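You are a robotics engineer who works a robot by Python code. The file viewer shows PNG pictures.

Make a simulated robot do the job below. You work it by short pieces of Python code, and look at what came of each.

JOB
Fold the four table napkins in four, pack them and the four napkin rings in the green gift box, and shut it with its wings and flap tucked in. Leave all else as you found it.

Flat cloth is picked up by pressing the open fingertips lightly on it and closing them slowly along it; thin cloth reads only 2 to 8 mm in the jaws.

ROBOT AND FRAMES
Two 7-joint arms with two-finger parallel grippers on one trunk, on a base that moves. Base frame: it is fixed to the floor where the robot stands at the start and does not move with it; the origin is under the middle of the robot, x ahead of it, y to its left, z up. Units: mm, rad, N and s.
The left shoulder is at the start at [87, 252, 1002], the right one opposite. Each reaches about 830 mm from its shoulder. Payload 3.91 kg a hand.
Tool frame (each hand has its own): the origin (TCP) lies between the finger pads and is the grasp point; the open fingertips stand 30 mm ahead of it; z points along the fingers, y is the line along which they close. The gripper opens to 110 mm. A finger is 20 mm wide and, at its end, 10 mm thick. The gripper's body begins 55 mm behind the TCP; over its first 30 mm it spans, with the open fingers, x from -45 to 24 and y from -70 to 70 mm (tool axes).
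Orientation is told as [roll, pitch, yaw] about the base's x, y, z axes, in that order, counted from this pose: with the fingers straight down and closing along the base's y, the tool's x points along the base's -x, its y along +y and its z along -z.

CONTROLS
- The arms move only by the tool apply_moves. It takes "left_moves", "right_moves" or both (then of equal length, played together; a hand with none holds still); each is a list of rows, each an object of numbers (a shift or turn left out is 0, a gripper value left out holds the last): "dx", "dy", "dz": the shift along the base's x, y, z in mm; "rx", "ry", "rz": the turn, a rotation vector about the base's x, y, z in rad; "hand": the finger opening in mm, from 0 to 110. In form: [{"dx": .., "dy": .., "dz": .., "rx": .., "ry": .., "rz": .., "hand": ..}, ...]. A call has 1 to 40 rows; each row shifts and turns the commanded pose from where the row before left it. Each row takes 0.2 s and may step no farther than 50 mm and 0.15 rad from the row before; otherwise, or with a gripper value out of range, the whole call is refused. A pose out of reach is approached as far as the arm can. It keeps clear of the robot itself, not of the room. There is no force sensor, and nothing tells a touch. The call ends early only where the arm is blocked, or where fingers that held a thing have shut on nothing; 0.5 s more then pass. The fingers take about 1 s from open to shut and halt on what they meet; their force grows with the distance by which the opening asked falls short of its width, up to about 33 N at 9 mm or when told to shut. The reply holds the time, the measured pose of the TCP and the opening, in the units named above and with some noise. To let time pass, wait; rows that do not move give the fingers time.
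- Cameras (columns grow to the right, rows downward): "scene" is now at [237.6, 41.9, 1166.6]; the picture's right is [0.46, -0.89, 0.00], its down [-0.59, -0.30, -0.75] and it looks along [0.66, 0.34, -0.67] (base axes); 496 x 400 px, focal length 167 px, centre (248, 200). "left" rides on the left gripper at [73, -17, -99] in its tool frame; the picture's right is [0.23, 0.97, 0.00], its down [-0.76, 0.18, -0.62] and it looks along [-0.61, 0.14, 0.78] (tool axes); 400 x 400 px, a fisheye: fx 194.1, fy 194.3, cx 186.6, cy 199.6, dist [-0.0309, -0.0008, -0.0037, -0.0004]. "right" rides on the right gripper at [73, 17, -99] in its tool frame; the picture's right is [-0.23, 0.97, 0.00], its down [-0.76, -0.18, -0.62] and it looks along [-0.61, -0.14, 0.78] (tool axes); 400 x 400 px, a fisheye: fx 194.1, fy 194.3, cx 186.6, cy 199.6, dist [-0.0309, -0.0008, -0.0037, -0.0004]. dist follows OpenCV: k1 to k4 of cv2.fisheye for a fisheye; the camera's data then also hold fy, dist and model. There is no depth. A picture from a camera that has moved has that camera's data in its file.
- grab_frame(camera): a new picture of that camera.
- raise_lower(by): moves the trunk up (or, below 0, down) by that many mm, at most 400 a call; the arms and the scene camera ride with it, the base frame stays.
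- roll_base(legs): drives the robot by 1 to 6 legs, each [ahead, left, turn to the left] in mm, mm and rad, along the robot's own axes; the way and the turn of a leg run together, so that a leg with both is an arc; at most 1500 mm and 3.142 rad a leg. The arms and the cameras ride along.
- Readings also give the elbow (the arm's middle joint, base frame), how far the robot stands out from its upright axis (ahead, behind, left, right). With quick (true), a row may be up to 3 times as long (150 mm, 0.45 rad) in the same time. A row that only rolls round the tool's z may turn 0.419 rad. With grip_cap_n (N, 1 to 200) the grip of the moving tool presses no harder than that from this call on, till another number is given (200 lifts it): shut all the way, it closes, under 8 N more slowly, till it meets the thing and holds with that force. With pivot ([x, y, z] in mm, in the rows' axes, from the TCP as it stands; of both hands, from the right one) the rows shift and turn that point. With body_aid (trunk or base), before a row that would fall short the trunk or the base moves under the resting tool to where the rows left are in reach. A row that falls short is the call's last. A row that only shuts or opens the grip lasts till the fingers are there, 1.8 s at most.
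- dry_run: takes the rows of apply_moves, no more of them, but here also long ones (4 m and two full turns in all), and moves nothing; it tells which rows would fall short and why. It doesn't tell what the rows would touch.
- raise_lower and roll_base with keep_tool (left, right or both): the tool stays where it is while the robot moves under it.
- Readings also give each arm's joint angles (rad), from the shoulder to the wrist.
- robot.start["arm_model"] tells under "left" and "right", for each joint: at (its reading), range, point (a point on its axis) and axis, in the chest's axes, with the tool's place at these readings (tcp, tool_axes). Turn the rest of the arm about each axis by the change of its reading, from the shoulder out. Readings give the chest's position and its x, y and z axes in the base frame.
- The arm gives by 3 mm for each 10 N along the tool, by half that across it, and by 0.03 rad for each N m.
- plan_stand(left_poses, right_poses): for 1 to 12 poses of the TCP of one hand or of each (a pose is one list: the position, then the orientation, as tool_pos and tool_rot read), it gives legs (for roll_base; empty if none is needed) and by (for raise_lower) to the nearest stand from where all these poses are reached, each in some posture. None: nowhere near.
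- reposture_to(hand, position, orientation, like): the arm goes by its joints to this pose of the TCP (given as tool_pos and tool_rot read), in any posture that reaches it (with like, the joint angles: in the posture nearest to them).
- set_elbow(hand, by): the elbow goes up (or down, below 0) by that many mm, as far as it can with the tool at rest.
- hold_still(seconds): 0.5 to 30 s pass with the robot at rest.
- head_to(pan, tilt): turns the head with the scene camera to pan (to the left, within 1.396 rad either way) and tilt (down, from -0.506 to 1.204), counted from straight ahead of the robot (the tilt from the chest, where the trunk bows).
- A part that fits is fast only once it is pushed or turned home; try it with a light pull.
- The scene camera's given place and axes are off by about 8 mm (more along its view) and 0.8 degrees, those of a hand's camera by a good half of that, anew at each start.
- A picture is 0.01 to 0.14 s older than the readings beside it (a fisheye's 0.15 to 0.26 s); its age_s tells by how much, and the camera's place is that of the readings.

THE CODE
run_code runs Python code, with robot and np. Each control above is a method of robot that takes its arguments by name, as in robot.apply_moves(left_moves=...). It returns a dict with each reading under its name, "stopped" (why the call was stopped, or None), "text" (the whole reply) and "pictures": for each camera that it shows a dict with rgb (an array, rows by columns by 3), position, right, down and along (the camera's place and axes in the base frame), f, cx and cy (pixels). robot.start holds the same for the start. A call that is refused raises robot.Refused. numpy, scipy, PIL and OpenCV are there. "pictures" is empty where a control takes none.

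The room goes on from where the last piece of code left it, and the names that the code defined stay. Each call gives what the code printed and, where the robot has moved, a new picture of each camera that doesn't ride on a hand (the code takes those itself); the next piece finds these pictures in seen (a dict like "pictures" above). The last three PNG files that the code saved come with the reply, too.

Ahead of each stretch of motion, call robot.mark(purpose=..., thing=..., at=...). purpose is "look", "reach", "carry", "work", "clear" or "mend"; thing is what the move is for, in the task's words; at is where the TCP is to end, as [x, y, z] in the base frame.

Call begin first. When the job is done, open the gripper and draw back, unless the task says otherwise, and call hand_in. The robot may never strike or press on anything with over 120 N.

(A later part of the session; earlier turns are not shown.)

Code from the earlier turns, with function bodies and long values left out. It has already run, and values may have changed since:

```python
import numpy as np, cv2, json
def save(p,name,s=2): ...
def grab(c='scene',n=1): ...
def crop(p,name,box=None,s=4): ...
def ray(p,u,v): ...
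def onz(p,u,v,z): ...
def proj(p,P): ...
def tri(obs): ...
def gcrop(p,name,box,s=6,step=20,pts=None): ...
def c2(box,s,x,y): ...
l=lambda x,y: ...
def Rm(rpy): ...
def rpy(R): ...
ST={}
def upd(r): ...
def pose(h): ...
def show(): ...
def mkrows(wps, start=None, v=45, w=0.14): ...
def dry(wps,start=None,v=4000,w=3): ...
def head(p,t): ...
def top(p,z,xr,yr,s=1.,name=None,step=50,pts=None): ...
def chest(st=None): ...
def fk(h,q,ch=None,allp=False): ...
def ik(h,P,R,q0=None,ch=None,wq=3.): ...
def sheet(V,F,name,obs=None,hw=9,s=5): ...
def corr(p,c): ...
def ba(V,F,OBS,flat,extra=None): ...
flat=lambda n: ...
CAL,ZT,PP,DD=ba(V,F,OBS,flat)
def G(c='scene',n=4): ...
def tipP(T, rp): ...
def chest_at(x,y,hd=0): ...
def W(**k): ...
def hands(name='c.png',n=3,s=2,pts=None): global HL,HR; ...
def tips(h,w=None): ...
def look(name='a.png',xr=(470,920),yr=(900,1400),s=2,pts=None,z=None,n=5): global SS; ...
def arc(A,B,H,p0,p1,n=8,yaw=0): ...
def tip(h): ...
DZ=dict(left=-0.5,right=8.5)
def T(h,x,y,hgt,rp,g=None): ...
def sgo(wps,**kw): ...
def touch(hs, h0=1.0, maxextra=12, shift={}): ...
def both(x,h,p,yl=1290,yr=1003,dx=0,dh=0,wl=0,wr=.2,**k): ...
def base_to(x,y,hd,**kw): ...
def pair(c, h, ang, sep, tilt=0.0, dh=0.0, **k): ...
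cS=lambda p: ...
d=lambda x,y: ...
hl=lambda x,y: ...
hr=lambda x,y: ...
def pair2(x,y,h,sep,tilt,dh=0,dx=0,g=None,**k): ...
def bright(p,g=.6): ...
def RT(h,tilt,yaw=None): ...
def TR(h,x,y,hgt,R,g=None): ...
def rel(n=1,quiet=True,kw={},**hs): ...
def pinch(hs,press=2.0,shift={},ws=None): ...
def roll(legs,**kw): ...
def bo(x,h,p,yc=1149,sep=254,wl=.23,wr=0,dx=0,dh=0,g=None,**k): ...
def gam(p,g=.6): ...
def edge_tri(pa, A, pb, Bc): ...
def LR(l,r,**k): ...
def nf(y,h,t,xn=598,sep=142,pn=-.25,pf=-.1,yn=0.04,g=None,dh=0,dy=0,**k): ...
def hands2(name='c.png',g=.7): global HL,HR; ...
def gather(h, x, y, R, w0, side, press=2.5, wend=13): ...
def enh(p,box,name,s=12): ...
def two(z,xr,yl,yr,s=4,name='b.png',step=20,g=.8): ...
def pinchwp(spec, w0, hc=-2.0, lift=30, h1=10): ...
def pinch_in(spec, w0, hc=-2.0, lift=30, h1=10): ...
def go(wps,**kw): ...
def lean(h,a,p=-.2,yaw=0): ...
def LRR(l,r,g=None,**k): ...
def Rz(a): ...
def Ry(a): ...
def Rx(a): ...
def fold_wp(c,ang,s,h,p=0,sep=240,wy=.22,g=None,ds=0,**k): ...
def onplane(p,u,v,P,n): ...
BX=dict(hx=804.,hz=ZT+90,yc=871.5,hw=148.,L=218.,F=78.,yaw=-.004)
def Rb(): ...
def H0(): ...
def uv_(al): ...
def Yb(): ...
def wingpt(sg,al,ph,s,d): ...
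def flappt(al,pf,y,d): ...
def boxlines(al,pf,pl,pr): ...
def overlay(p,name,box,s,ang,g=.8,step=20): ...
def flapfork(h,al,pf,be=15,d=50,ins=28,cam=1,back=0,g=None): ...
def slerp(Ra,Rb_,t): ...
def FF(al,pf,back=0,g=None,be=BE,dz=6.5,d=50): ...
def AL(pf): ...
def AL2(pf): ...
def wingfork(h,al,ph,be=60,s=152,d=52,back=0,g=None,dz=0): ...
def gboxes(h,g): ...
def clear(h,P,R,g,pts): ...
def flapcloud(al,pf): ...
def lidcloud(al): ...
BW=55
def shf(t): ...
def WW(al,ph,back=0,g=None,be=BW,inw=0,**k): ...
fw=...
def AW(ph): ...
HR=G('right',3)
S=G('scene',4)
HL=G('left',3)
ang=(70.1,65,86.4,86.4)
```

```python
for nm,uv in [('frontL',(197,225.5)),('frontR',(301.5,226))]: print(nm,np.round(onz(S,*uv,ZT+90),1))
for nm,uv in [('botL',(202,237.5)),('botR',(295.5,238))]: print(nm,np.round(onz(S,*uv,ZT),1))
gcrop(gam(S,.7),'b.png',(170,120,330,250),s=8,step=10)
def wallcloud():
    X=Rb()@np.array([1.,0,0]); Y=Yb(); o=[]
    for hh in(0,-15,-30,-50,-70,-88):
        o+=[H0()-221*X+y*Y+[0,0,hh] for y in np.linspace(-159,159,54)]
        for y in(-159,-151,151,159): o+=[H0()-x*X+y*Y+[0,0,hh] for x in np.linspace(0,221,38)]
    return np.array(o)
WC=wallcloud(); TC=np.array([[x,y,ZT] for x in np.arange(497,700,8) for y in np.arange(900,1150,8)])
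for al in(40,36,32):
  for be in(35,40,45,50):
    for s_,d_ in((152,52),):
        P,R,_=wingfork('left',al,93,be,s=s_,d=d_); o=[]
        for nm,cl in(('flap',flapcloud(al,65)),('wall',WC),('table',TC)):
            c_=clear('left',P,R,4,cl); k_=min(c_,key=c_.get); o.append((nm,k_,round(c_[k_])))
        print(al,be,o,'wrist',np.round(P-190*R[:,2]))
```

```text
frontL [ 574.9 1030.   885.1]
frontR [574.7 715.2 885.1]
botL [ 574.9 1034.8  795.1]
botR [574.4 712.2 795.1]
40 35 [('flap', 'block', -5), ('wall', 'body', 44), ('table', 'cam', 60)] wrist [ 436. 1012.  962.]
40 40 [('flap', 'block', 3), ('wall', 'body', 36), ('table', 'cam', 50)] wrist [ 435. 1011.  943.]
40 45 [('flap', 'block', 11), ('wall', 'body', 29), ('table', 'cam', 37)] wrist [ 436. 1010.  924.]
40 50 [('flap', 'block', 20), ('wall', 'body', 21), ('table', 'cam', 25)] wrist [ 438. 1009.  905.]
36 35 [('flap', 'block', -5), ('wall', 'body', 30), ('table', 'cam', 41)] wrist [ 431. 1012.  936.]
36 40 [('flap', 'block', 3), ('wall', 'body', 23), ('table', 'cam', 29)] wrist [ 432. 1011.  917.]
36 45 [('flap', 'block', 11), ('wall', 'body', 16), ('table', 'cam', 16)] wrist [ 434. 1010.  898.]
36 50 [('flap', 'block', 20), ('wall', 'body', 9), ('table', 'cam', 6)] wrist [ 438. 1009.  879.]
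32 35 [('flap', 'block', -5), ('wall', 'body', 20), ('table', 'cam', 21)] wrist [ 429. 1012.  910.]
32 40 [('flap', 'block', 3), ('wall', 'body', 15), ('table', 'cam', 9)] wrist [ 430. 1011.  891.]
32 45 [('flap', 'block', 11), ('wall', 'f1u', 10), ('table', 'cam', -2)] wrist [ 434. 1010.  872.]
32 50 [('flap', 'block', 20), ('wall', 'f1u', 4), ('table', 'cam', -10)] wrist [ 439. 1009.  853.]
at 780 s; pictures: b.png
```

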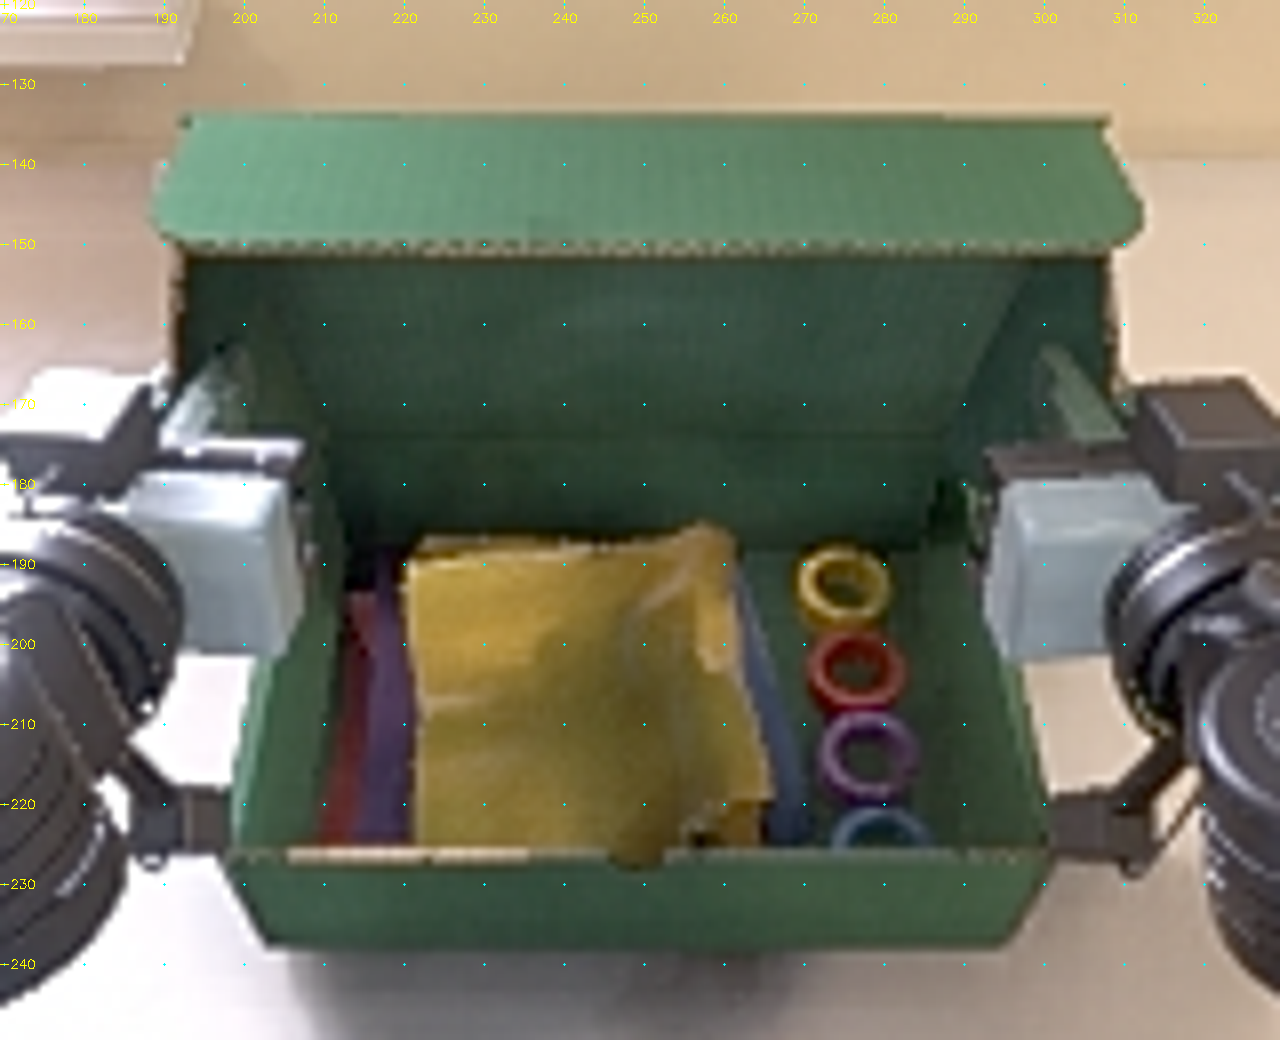

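```python
BX['hx']=795.5; BX['yc']=872.; BX['yaw']=-.001
for al in(70,71,72,73): print(al,np.round(proj(S,np.array([flappt(al,0,0,0),H0()])),1).tolist())
print('old model check (87.3, hx 804) fitted v=116.3')
for al in(71.5,):
    u,n=uv_(al)
    for h in('left','right'):
        t_=tip(h)-[0,0,DZ[h]]-H0(); print(h,'s',round(t_@u,1),'d',round(t_@n,1),'y',round(t_@Yb(),1))
def WW(al,ph,back=0,g=None,be=BW,inw=0,s=148,d=49,hs=('left','right'),**k):
    o={}
    for h in hs:
        sg=1 if h=='left' else -1
        P,R,g_=wingfork(h,al,ph,be,s=s,d=d,back=back,g=g); o[h]=(P-sg*inw*Yb()+([1,0,0] if h=='right' else 0),R,g_)
    return W(**o,**k)
low1=[WW(66,90,be=56),WW(60,94,be=55),WW(55,96,be=53.5),WW(50,96,be=51)]
low2=[WW(46,96,be=48.5),WW(42,95,be=46),WW(39,93,be=44),WW(36,91,be=42)]
print(dry(low1+low2))
for h in('left','right'):
    q=ST[h+'_joint angles']
    for w_ in low1+low2:
        q,e=ik(h,*w_[h][:2],q0=q); pts=fk(h,q,allp=True)
    print(h,np.round(q,2),round(e,1),'elb',np.round(pts[3]),'wr',np.round(pts[5]))
```

```text
70 [[250.2, 136.4], [249.3, 173.2]]
71 [[250.2, 135.1], [249.3, 173.2]]
72 [[250.2, 133.9], [249.3, 173.2]]
73 [[250.2, 132.6], [249.3, 173.2]]
old model check (87.3, hx 804) fitted v=116.3
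left s 147.9 d 46.8 y 151.7
right s 147.6 d 46.5 y -151.8
every row is in reach
left [ 0.38  0.49 -0.83  2.2  -1.23 -0.97  1.38] 0.0 elb [ 246. 1262.  867.] wr [ 428. 1017.  909.]
right [ 0.39  0.51 -0.83  2.23 -1.2  -0.99  1.36] 0.0 elb [253. 479. 870.] wr [429. 728. 918.]
at 780 s; pictures: scene
```

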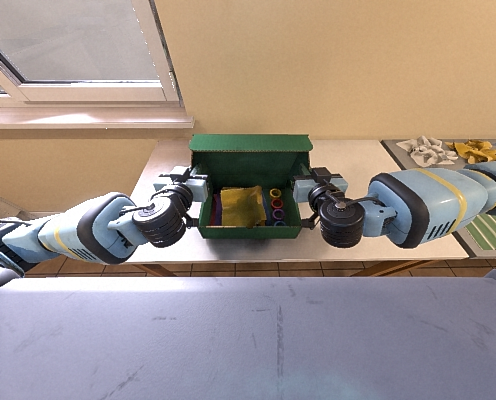

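```python
WW.__defaults__=(0,None,BW,0,148,47,('left','right'))
low1=[WW(68,89,be=56.5),WW(64,92,be=56),WW(60,94.5,be=55),WW(55,96,be=53.5),WW(50,96,be=51)]
robot.mark(purpose='work',thing="gift box's lid (lower it with the wings in)",at=[float(x) for x in WW(36,91,be=43)['right'][0]])
sgo(low1)
robot.hold_still(seconds=.5)
HR=G('right',3); S=G('scene',4); HL=G('left',3)
ang=(50,65,96,96)
overlay(HR,'a.png',(60,0,340,280),3.2,ang,g=.55)
overlay(HL,'c.png',(40,0,320,280),3.2,ang,g=.55)
overlay(S,'b.png',(150,120,350,280),6,ang)
```

```text
left [634.4, 1013.0, 967.9] [-1.803, -1.504, 1.88] w 4.2 q [1.183, 0.656, -1.557, 2.283, -0.801, -1.674, 1.587] elb [431.9, 1306.2, 971.9]
right [634.8, 731.5, 976.3] [1.834, -1.501, -1.915] w 2.7 q [1.672, 0.583, -2.051, 2.309, -0.552, -1.957, 1.922] elb [512.8, 462.0, 1072.3]
base [183.1, 872.6, 0.005] chest [217.0, 873.9, 1179.8] trunk [-432.0, 82.0] stop None t 781.4
at 782 s; pictures: scene, a.png, c.png, b.png
```

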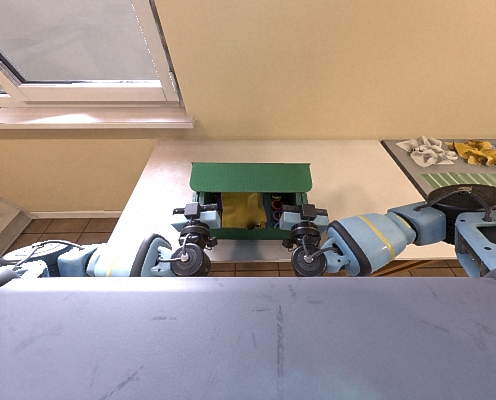

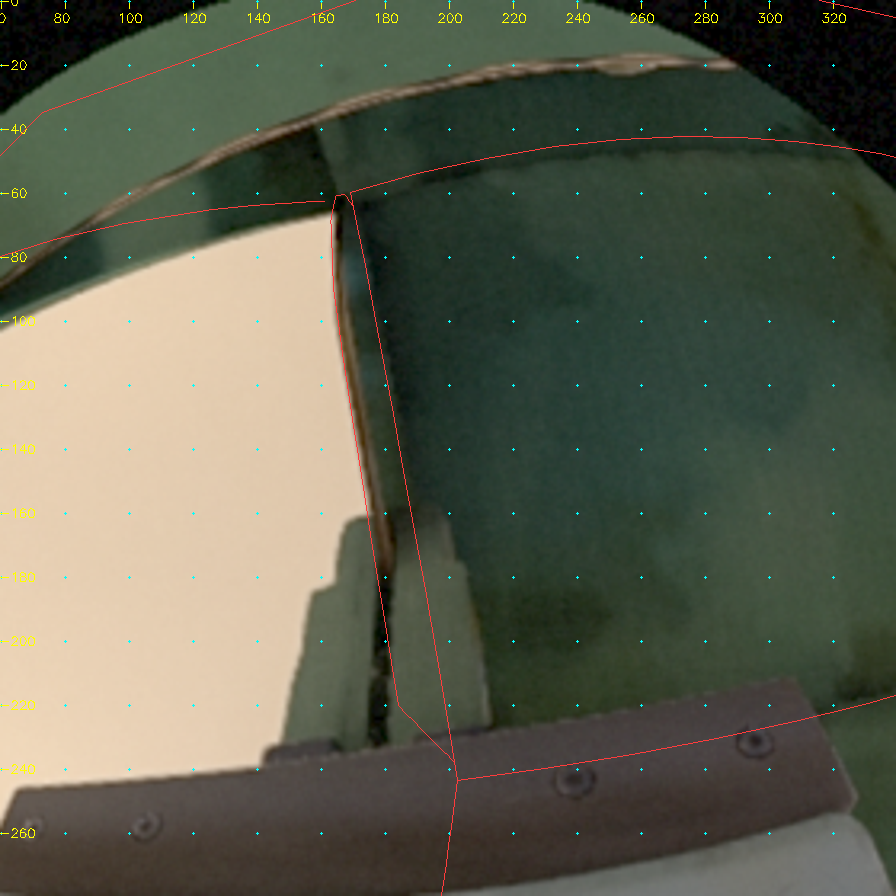

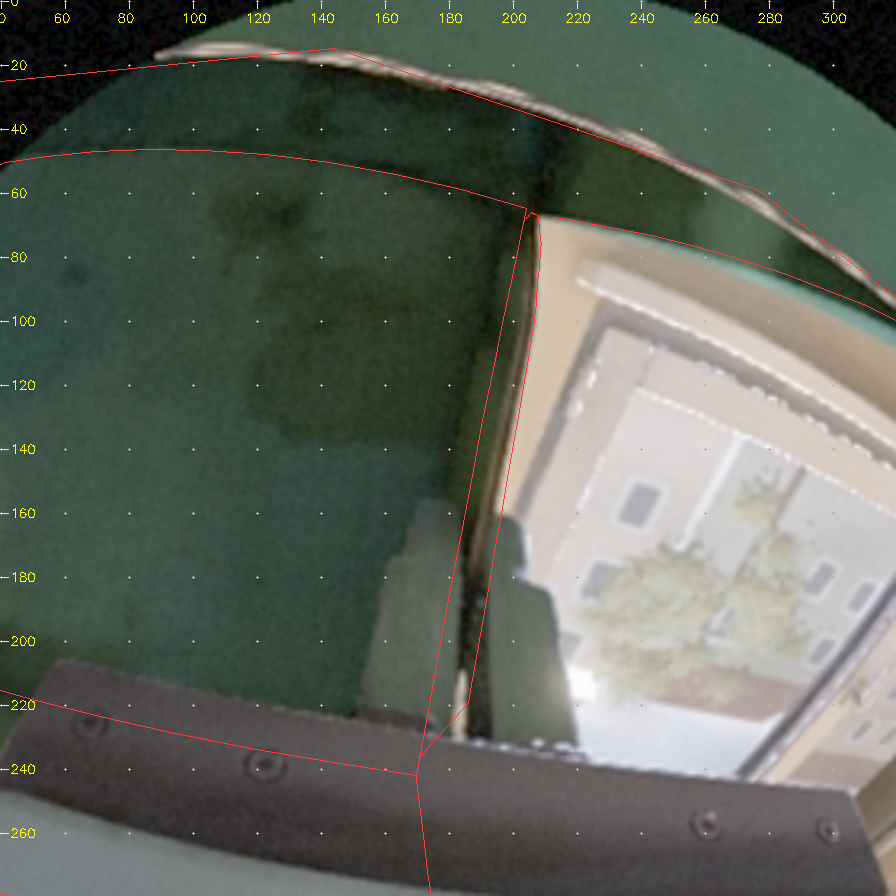

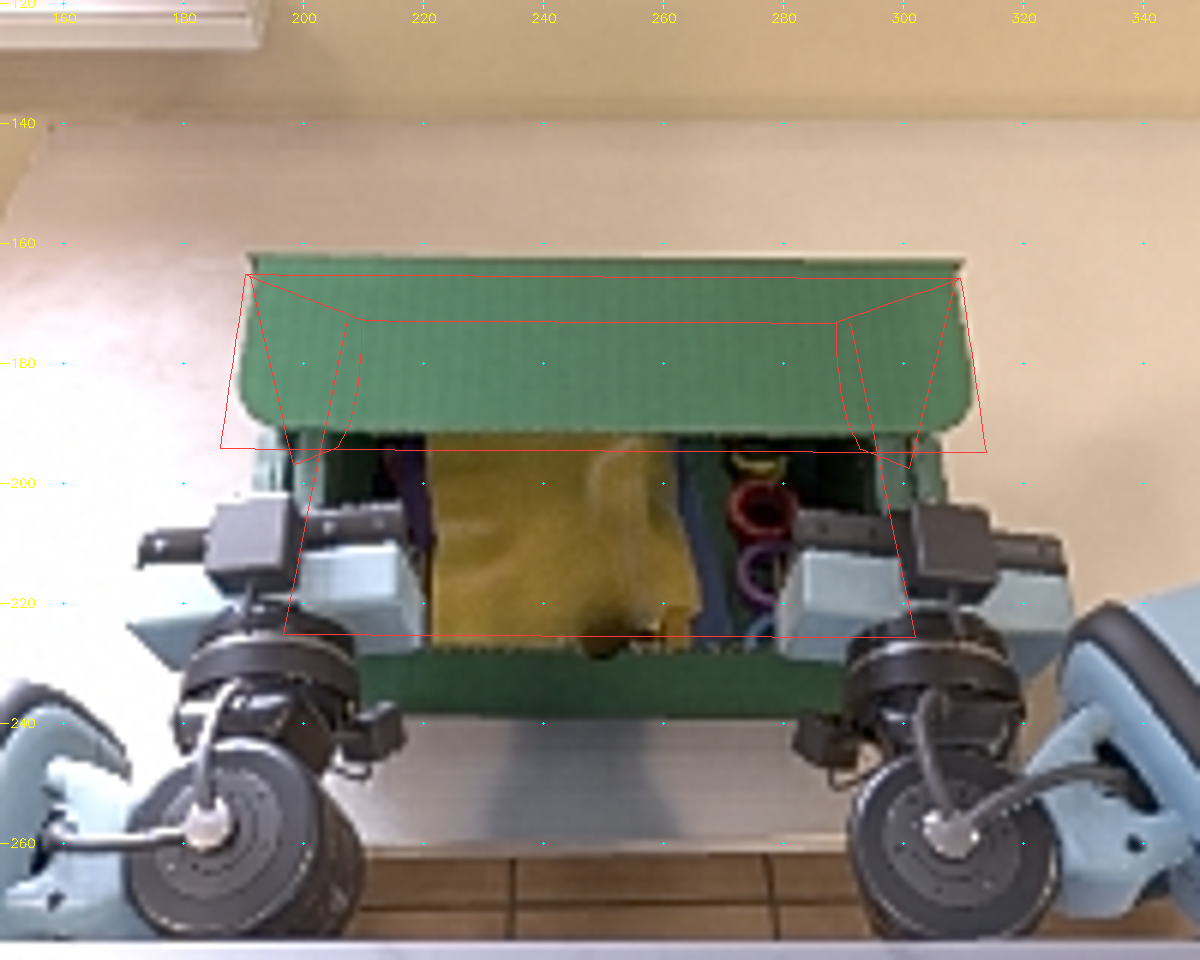

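```python
print('front',np.round(onz(S,230,227.7,ZT+90),1),np.round(onz(S,230,239.3,ZT),1))
BX['hx']=789.5
for al in(52,53,54,55): print(al,np.round(proj(S,np.array([flappt(al,0,0,0)-1.5*uv_(al)[1]])),1).tolist(),[np.round(proj(S,np.array([flappt(al,pf,0,78)]))[0][1],1) for pf in(62,66,70)])
for al in(53.5,):
    u,n=uv_(al)
    for h in('left','right'):
        t_=tip(h)-[0,0,DZ[h]]-H0(); print(h,'s',round(t_@u,1),'d',round(t_@n,1),'y',round(t_@Yb(),1))
WC=wallcloud()
for al,be in((45,48),(40,46),(37,45),(37,43),(35,44),(35,42)):
    P,R,_=wingfork('left',al,92,be,s=146,d=47); o=[]
    for nm,cl in(('flap',flapcloud(al,66)),('wall',WC),('table',TC)):
        c_=clear('left',P,R,4,cl); k_=min(c_,key=c_.get); o.append((nm,k_,round(c_[k_])))
    print(al,be,o,'wrist',np.round(P-190*R[:,2]))
```

```text
front [568.  930.3 885.1] [568.6 937.9 795.1]
52 [[250.1, 163.6]] [np.float64(192.1), np.float64(193.2), np.float64(194.1)]
53 [[250.1, 162.0]] [np.float64(190.1), np.float64(191.3), np.float64(192.2)]
54 [[250.1, 160.5]] [np.float64(188.1), np.float64(189.3), np.float64(190.3)]
55 [[250.1, 158.9]] [np.float64(186.1), np.float64(187.4), np.float64(188.4)]
left s 141.8 d 51.0 y 143.2
right s 141.0 d 50.7 y -143.1
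45 48 [('flap', 'block', 15), ('wall', 'cam', 24), ('table', 'cam', 54)] wrist [ 434. 1013.  943.]
40 46 [('flap', 'block', 12), ('wall', 'cam', 24), ('table', 'cam', 34)] wrist [ 429. 1013.  920.]
37 45 [('flap', 'block', 10), ('wall', 'body', 15), ('table', 'cam', 22)] wrist [ 427. 1013.  904.]
37 43 [('flap', 'block', 7), ('wall', 'body', 18), ('table', 'cam', 27)] wrist [ 426. 1013.  912.]
35 44 [('flap', 'block', 9), ('wall', 'body', 10), ('table', 'cam', 14)] wrist [ 426. 1013.  896.]
35 42 [('flap', 'block', 6), ('wall', 'body', 13), ('table', 'cam', 20)] wrist [ 425. 1014.  903.]
at 782 s; pictures: none, as the robot has not moved
```

```python
WW.__defaults__=(0,None,BW,0,142,50.5,('left','right'))
low2=[WW(49,96,be=51.5),WW(45,96,be=49),WW(42,95,be=47.3),WW(39,94,be=45.5),WW(36.5,93,be=44)]
sgo(low2)
robot.hold_still(seconds=.5)
HR=G('right',3); S=G('scene',4); HL=G('left',3)
ang=(36.5,66,93,93)
overlay(HR,'a.png',(0,0,400,280),2.6,ang,g=.55)
overlay(HL,'c.png',(0,0,400,280),2.6,ang,g=.55)
overlay(S,'b.png',(150,130,350,280),6,ang)
```

```text
left [615.9, 1016.1, 925.3] [-2.842, -1.428, 2.873] w 4.2 q [1.112, 0.677, -1.672, 2.164, -1.054, -1.627, 1.724] elb [412.1, 1312.2, 959.0]
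right [616.3, 727.9, 934.2] [2.873, -1.417, -2.91] w 2.3 q [1.473, 0.609, -2.063, 2.19, -0.881, -1.902, 1.89] elb [484.1, 454.0, 1020.9]
base [183.1, 872.6, 0.005] chest [216.7, 873.6, 1179.8] trunk [-432.0, 82.0] stop None t 783.5
at 784 s; pictures: scene, a.png, c.png, b.png
```

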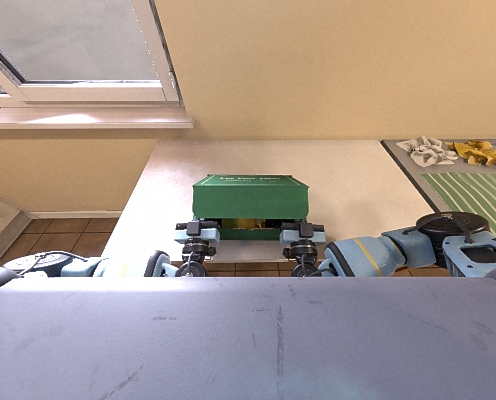

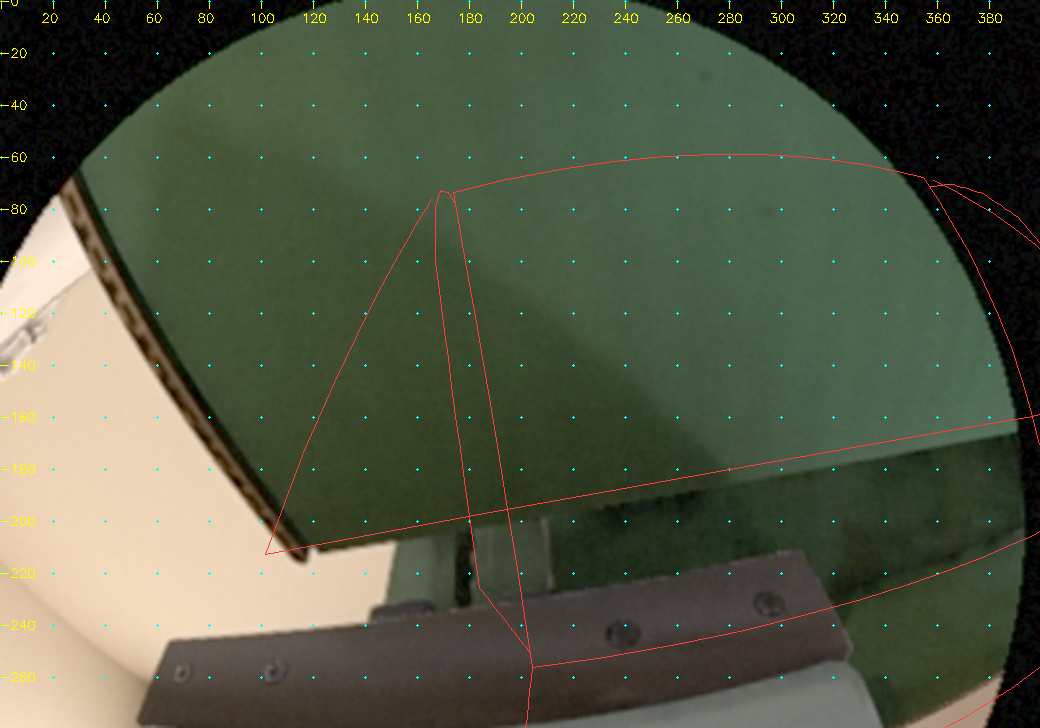

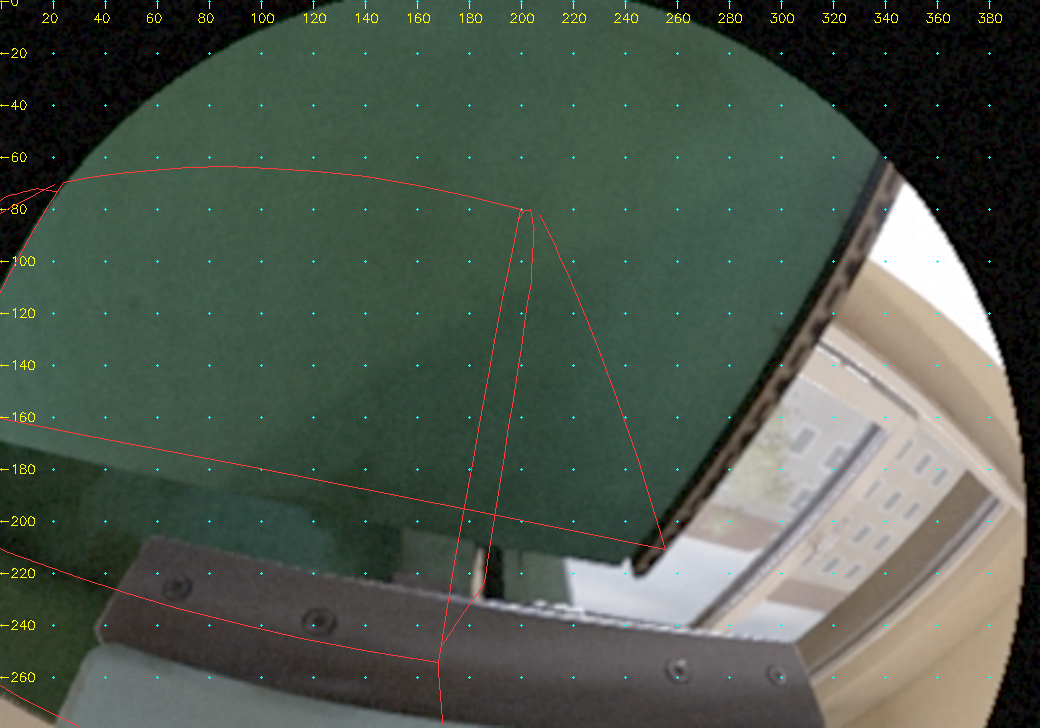

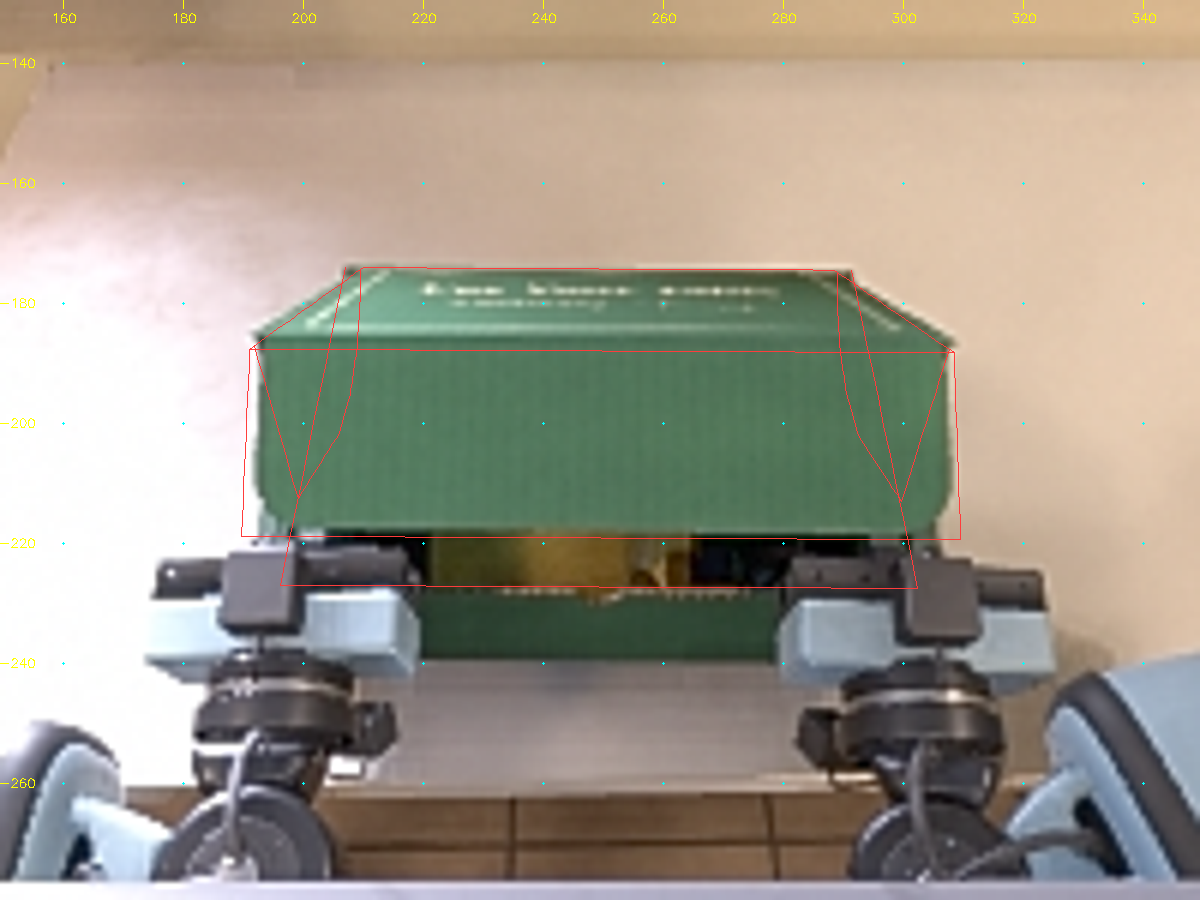

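```python
Pr,Rr=pose('right'); tr=tip('right')-[0,0,ZT+DZ['right']]; print(np.round(tr,1))
RL=Rm([0,-.12,0])
def lidpress(h,al,s,y,R,up=0,g=None):
    u,n=uv_(al); c_=H0()+s*u-2.5*n+(y-BX['yc'])*Yb()
    # the fingertip's near edge touches
    t=c_-10*R[:,0]+[0,0,up+DZ[h]]
    return (t-30*R[:,2],R,g)
wpR=[W(right=TR('right',tr[0]-3,tr[1]-2,tr[2],Rr,18),n=2),
     W(right=TR('right',578,tr[1]-4,tr[2]+2,Rm([0,-1.62,.12]),18),v=25),
     W(right=TR('right',578,660,150,Rm([0,-1.35,.2]),12)),
     W(right=TR('right',630,650,225,Rm([0,-.8,.2]),0)),
     W(right=TR('right',705,770,215,Rm([0,-.2,0]),0)),
     W(right=lidpress('right',37,100,845,RL,up=14,g=0))]
print(dry(wpR))
for k_,w_ in enumerate(wpR[1:],1):
    a=wpR[k_-1]['right']; b=w_['right']; m=1e9
    for t in np.linspace(0,1,6):
        c_=clear('right',a[0]+(b[0]-a[0])*t,slerp(a[1],b[1],t),12,np.vstack([flapcloud(37,66),lidcloud(37),WC])); kk=min(c_,key=c_.get)
        if c_[kk]<m: m,km=c_[kk],kk
    print(k_,km,round(m))
```

```text
[645.9 726.7 135. ]
right hand would fall short: row 6, 7, 8, 9 (row 6: joint 4 at its end (1 is at the shoulder); short by 49.0 mm and 0.192 rad; another posture of the arm reaches the last pose; with body_aid the robot looks for a place from which the rows are in reach)
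1 body 10
2 f1u 34
3 f1u 55
4 f1 20
5 f1 14
at 784 s; pictures: scene
```

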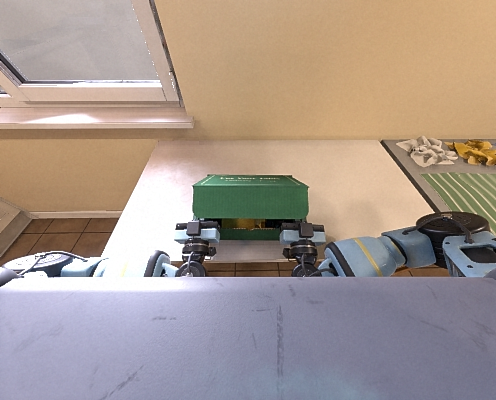

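```python
wpR=[W(right=TR('right',tr[0]-3,tr[1]-2,tr[2],Rr,18),n=2),
     W(right=TR('right',580,tr[1]-4,tr[2]+2,Rm([0,-1.64,.2]),18),v=25),
     W(right=TR('right',592,672,145,Rm([0,-1.5,.7]),12)),
     W(right=TR('right',672,675,205,Rm([0,-.85,.7]),0)),
     W(right=TR('right',712,775,205,Rm([0,-.25,.25]),0)),
     W(right=lidpress('right',37,100,845,RL,up=14,g=0))]
print(dry(wpR))
for k_,w_ in enumerate(wpR[1:],1):
    a=wpR[k_-1]['right']; b=w_['right']; m=1e9
    for t in np.linspace(0,1,8):
        c_=clear('right',a[0]+(b[0]-a[0])*t,slerp(a[1],b[1],t),12,np.vstack([flapcloud(37,66),lidcloud(37),WC])); kk=min(c_,key=c_.get)
        if c_[kk]<m: m,km=c_[kk],kk
    print(k_,km,round(m))
```

```text
every row is in reach
1 body 10
2 f2 36
3 f1 34
4 f1 18
5 f1 14
at 784 s; pictures: scene
```

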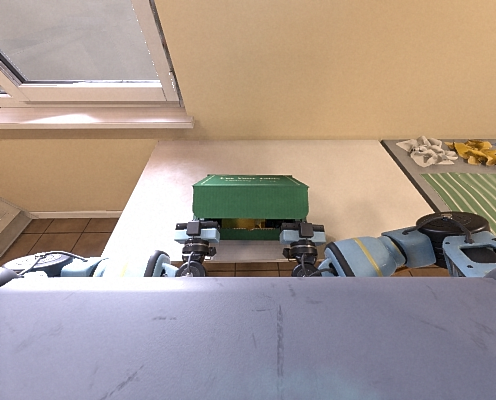

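```python
robot.mark(purpose='reach',thing="gift box's lid (hold it down)",at=[float(x) for x in wpR[-1]['right'][0]])
sgo(wpR[:4])
robot.hold_still(seconds=.5)
HR=G('right',3); S=G('scene',4)
ang=(37,66,91,89)
gcrop(gam(HR,.55),'a.png',(100,0,400,260),s=4)
overlay(S,'b.png',(150,130,350,280),6,ang)
```

```text
left [616.0, 1016.2, 924.5] [-2.843, -1.435, 2.873] w 4.2 q [1.112, 0.679, -1.672, 2.169, -1.049, -1.625, 1.719] elb [412.1, 1312.8, 959.0]
right [654.0, 661.4, 1028.3] [0.004, -0.855, 0.702] w 0.8 q [2.712, 1.1, -2.494, 2.314, 0.991, -0.445, 0.845] elb [379.2, 333.9, 1265.8]
base [183.1, 872.6, 0.005] chest [217.3, 873.7, 1179.4] trunk [-432.0, 82.0] stop None t 788.1
at 789 s; pictures: scene, a.png, b.png
```

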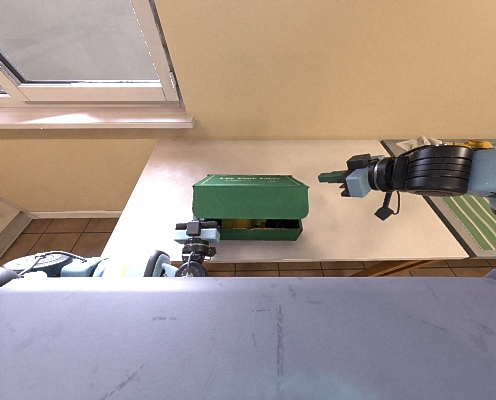

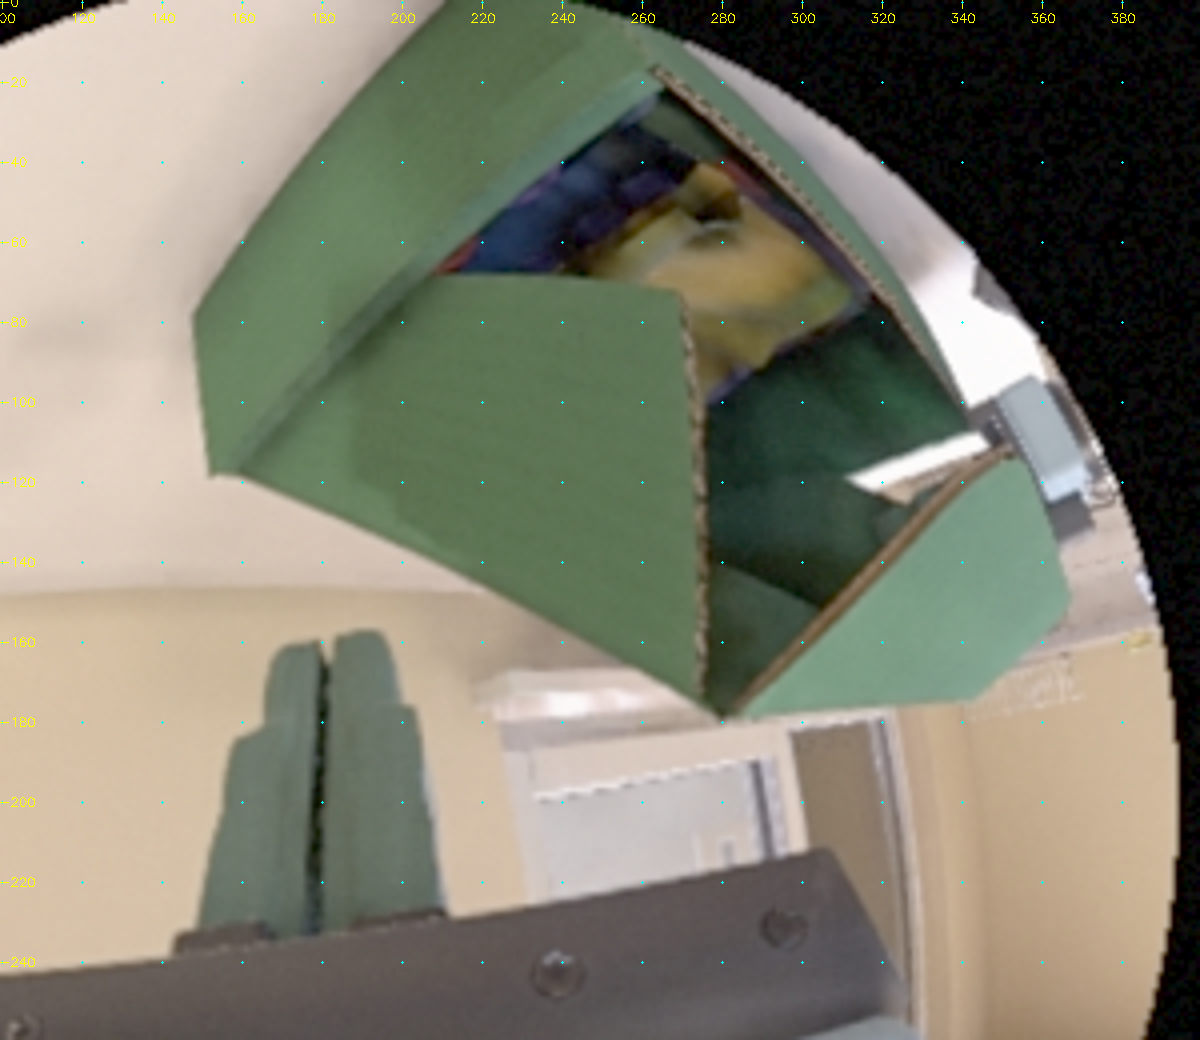

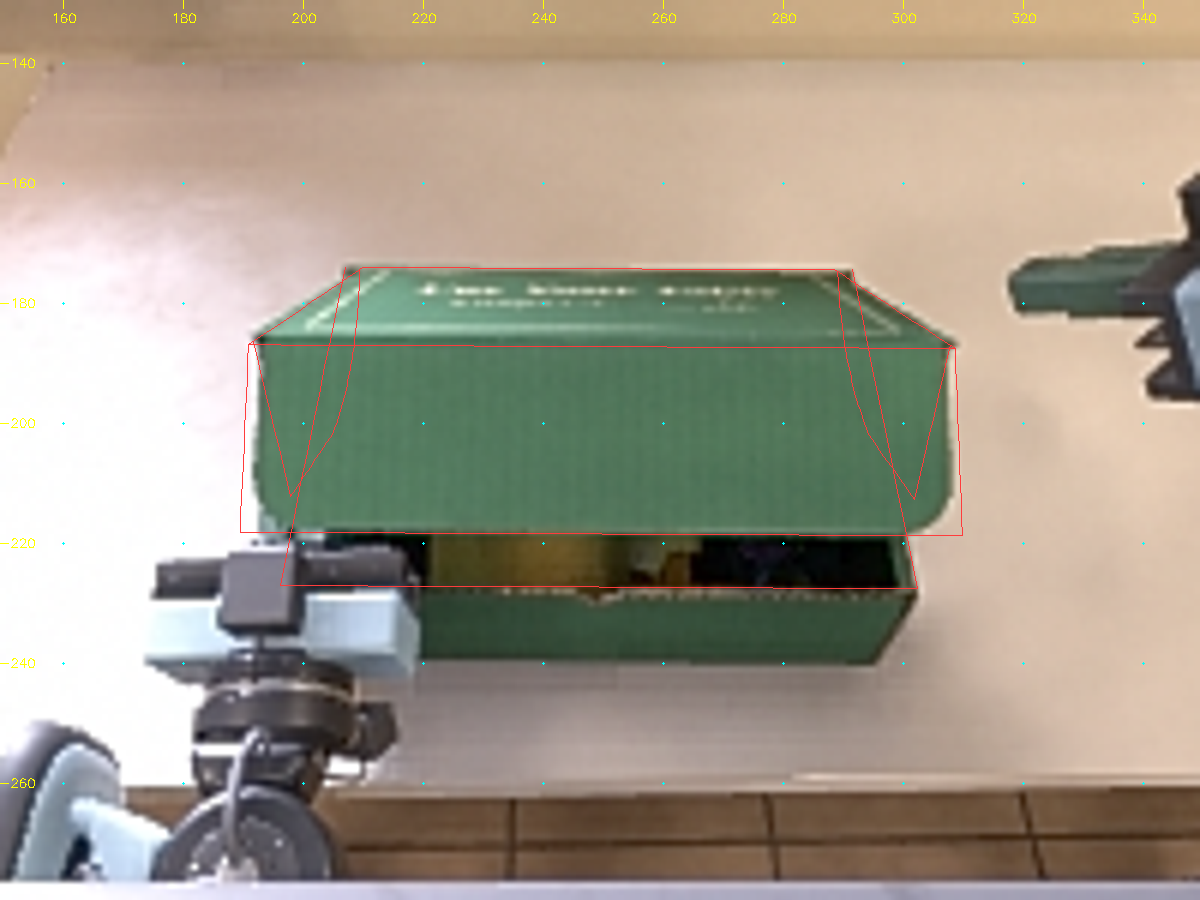

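```python
YP=805
sgo([W(right=TR('right',712,760,200,Rm([0,-.25,.25]),0)),W(right=lidpress('right',37,100,YP,RL,up=14,g=0)),W(right=lidpress('right',37,100,YP,RL,up=-.5,g=0),v=10)],quiet=True)
Pl,Rl=pose('left'); tl=tip('left')-[0,0,ZT+DZ['left']]
robot.mark(purpose='clear',thing="gift box's left wing",at=[570,1090,ZT+150])
sgo([W(left=TR('left',tl[0]-3,tl[1]+2,tl[2],Rl,18),n=2),
     W(left=TR('left',580,tl[1]+4,tl[2]+2,Rm([0,-1.64,-.2]),18),v=25),
     W(left=TR('left',595,1075,147,Rm([0,-1.45,-.75]),12))])
robot.hold_still(seconds=.5)
HR=G('right',3); S=G('scene',4); HL=G('left',3)
gcrop(gam(HL,.55),'a.png',(0,0,300,260),s=3.5)
overlay(S,'b.png',(150,130,350,280),6,(37,66,89,89))
```

```text
left [573.2, 1095.7, 945.4] [-0.012, -1.449, -0.738] w 12.2 q [1.393, 1.422, -1.792, 2.351, -1.419, -0.48, 2.417] elb [294.2, 1451.1, 1123.0]
right [717.1, 806.5, 987.8] [0.002, -0.12, -0.004] w 0.8 q [2.351, 0.284, -2.079, 1.581, 1.838, -1.147, 1.183] elb [546.8, 554.9, 1278.0]
base [183.1, 872.6, 0.005] chest [217.1, 873.6, 1179.7] trunk [-432.0, 82.0] stop None t 793.6
at 794 s; pictures: scene, a.png, b.png
```

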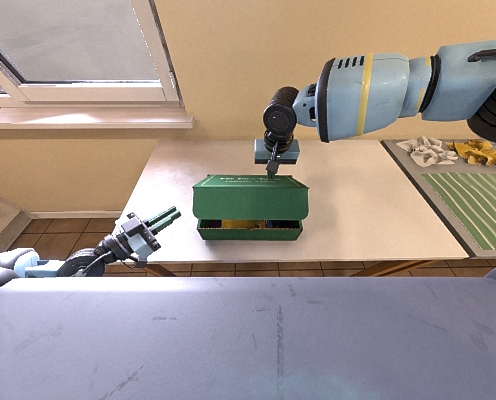

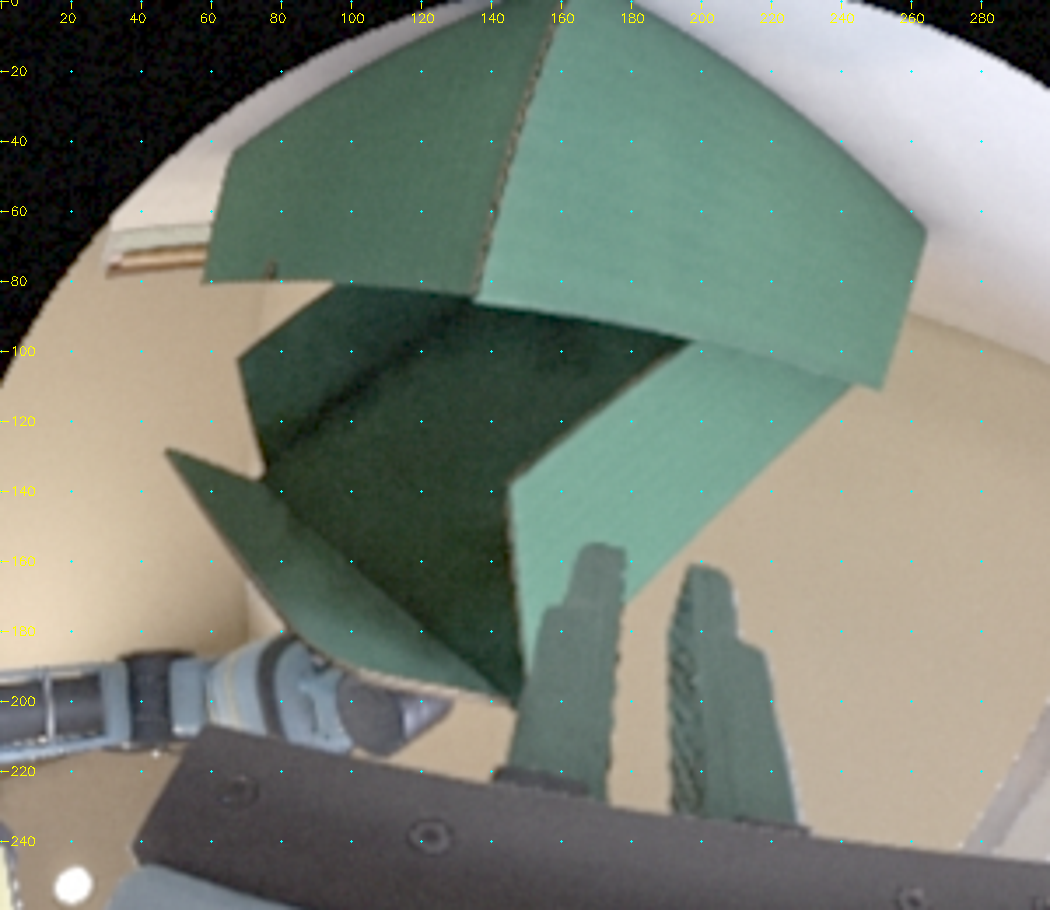

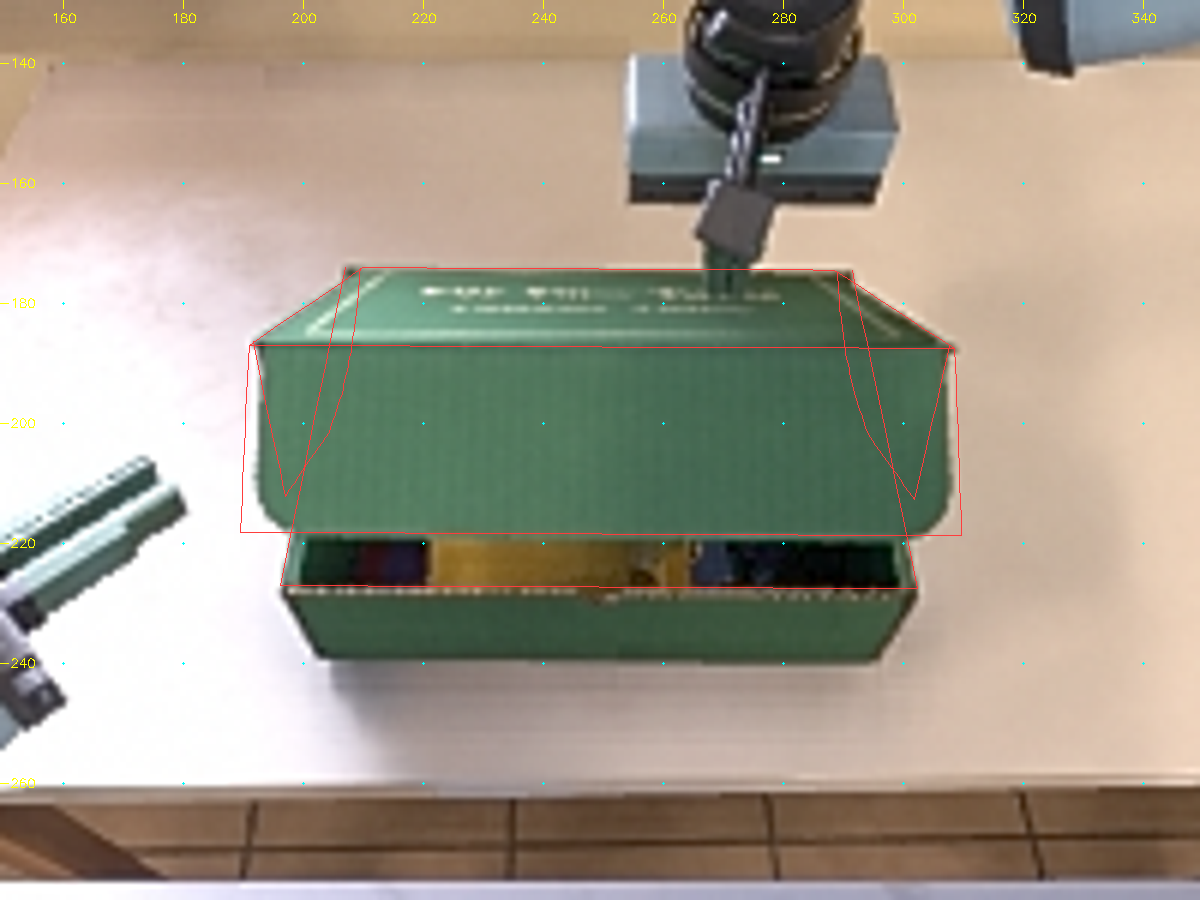

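```python
BX['hx']=788.5
RF=Rm([0,-.38,0]); YF=925
def flappush(al,pf,d=60,out=0,g=None,R=RF):
    f,m=uv_(al-pf); c_=flappt(al,pf,YF-BX['yc'],d)-(2+out)*m
    t=c_+10*R[:,0]+[0,0,DZ['left']]
    return (t-30*R[:,2],R,g)
wp=[W(left=TR('left',635,1090,205,Rm([0,-.7,-.8]),4),right=lidpress('right',31,100,YP,RL,up=-.5)),
    W(left=TR('left',600,1040,215,Rm([0,-.35,-.5]),0),right=lidpress('right',27,100,YP,RL,up=-.5)),
    W(left=TR('left',535,945,190,Rm([0,-.35,-.1]),0),right=lidpress('right',25,100,YP,RL,up=-.5)),
    W(left=flappush(25,66,out=14,g=0))]
push=[W(left=flappush(25,pf)) for pf in(66,76,86,96,107)]
print(dry(wp+push)); print(np.round(wp[-1]['left'][0]))
robot.mark(purpose='reach',thing="gift box's front flap",at=[float(x) for x in wp[-1]['left'][0]])
if dry(wp+push).startswith('every'):
    sgo(wp)
    robot.hold_still(seconds=.5)
    HR=G('right',3); S=G('scene',4); HL=G('left',3)
    overlay(HL,'a.png',(0,0,400,280),2.8,(25,66,89,89),g=.6)
    overlay(S,'b.png',(150,130,350,280),6,(25,66,89,89))
```

```text
every row is in reach
[515. 925. 974.]
left [515.5, 925.2, 973.5] [-0.004, -0.377, 0.003] w 0.0 q [2.41, 0.237, -1.997, 2.391, 1.297, -1.248, 2.183] elb [538.0, 1178.9, 1300.1]
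right [705.1, 806.9, 970.7] [0.002, -0.119, -0.003] w 0.8 q [2.337, 0.29, -2.096, 1.632, 1.799, -1.114, 1.236] elb [548.1, 552.9, 1273.0]
base [183.1, 872.5, 0.005] chest [217.1, 873.6, 1179.5] trunk [-432.0, 82.0] stop None t 798.1
at 799 s; pictures: scene, a.png, b.png
```

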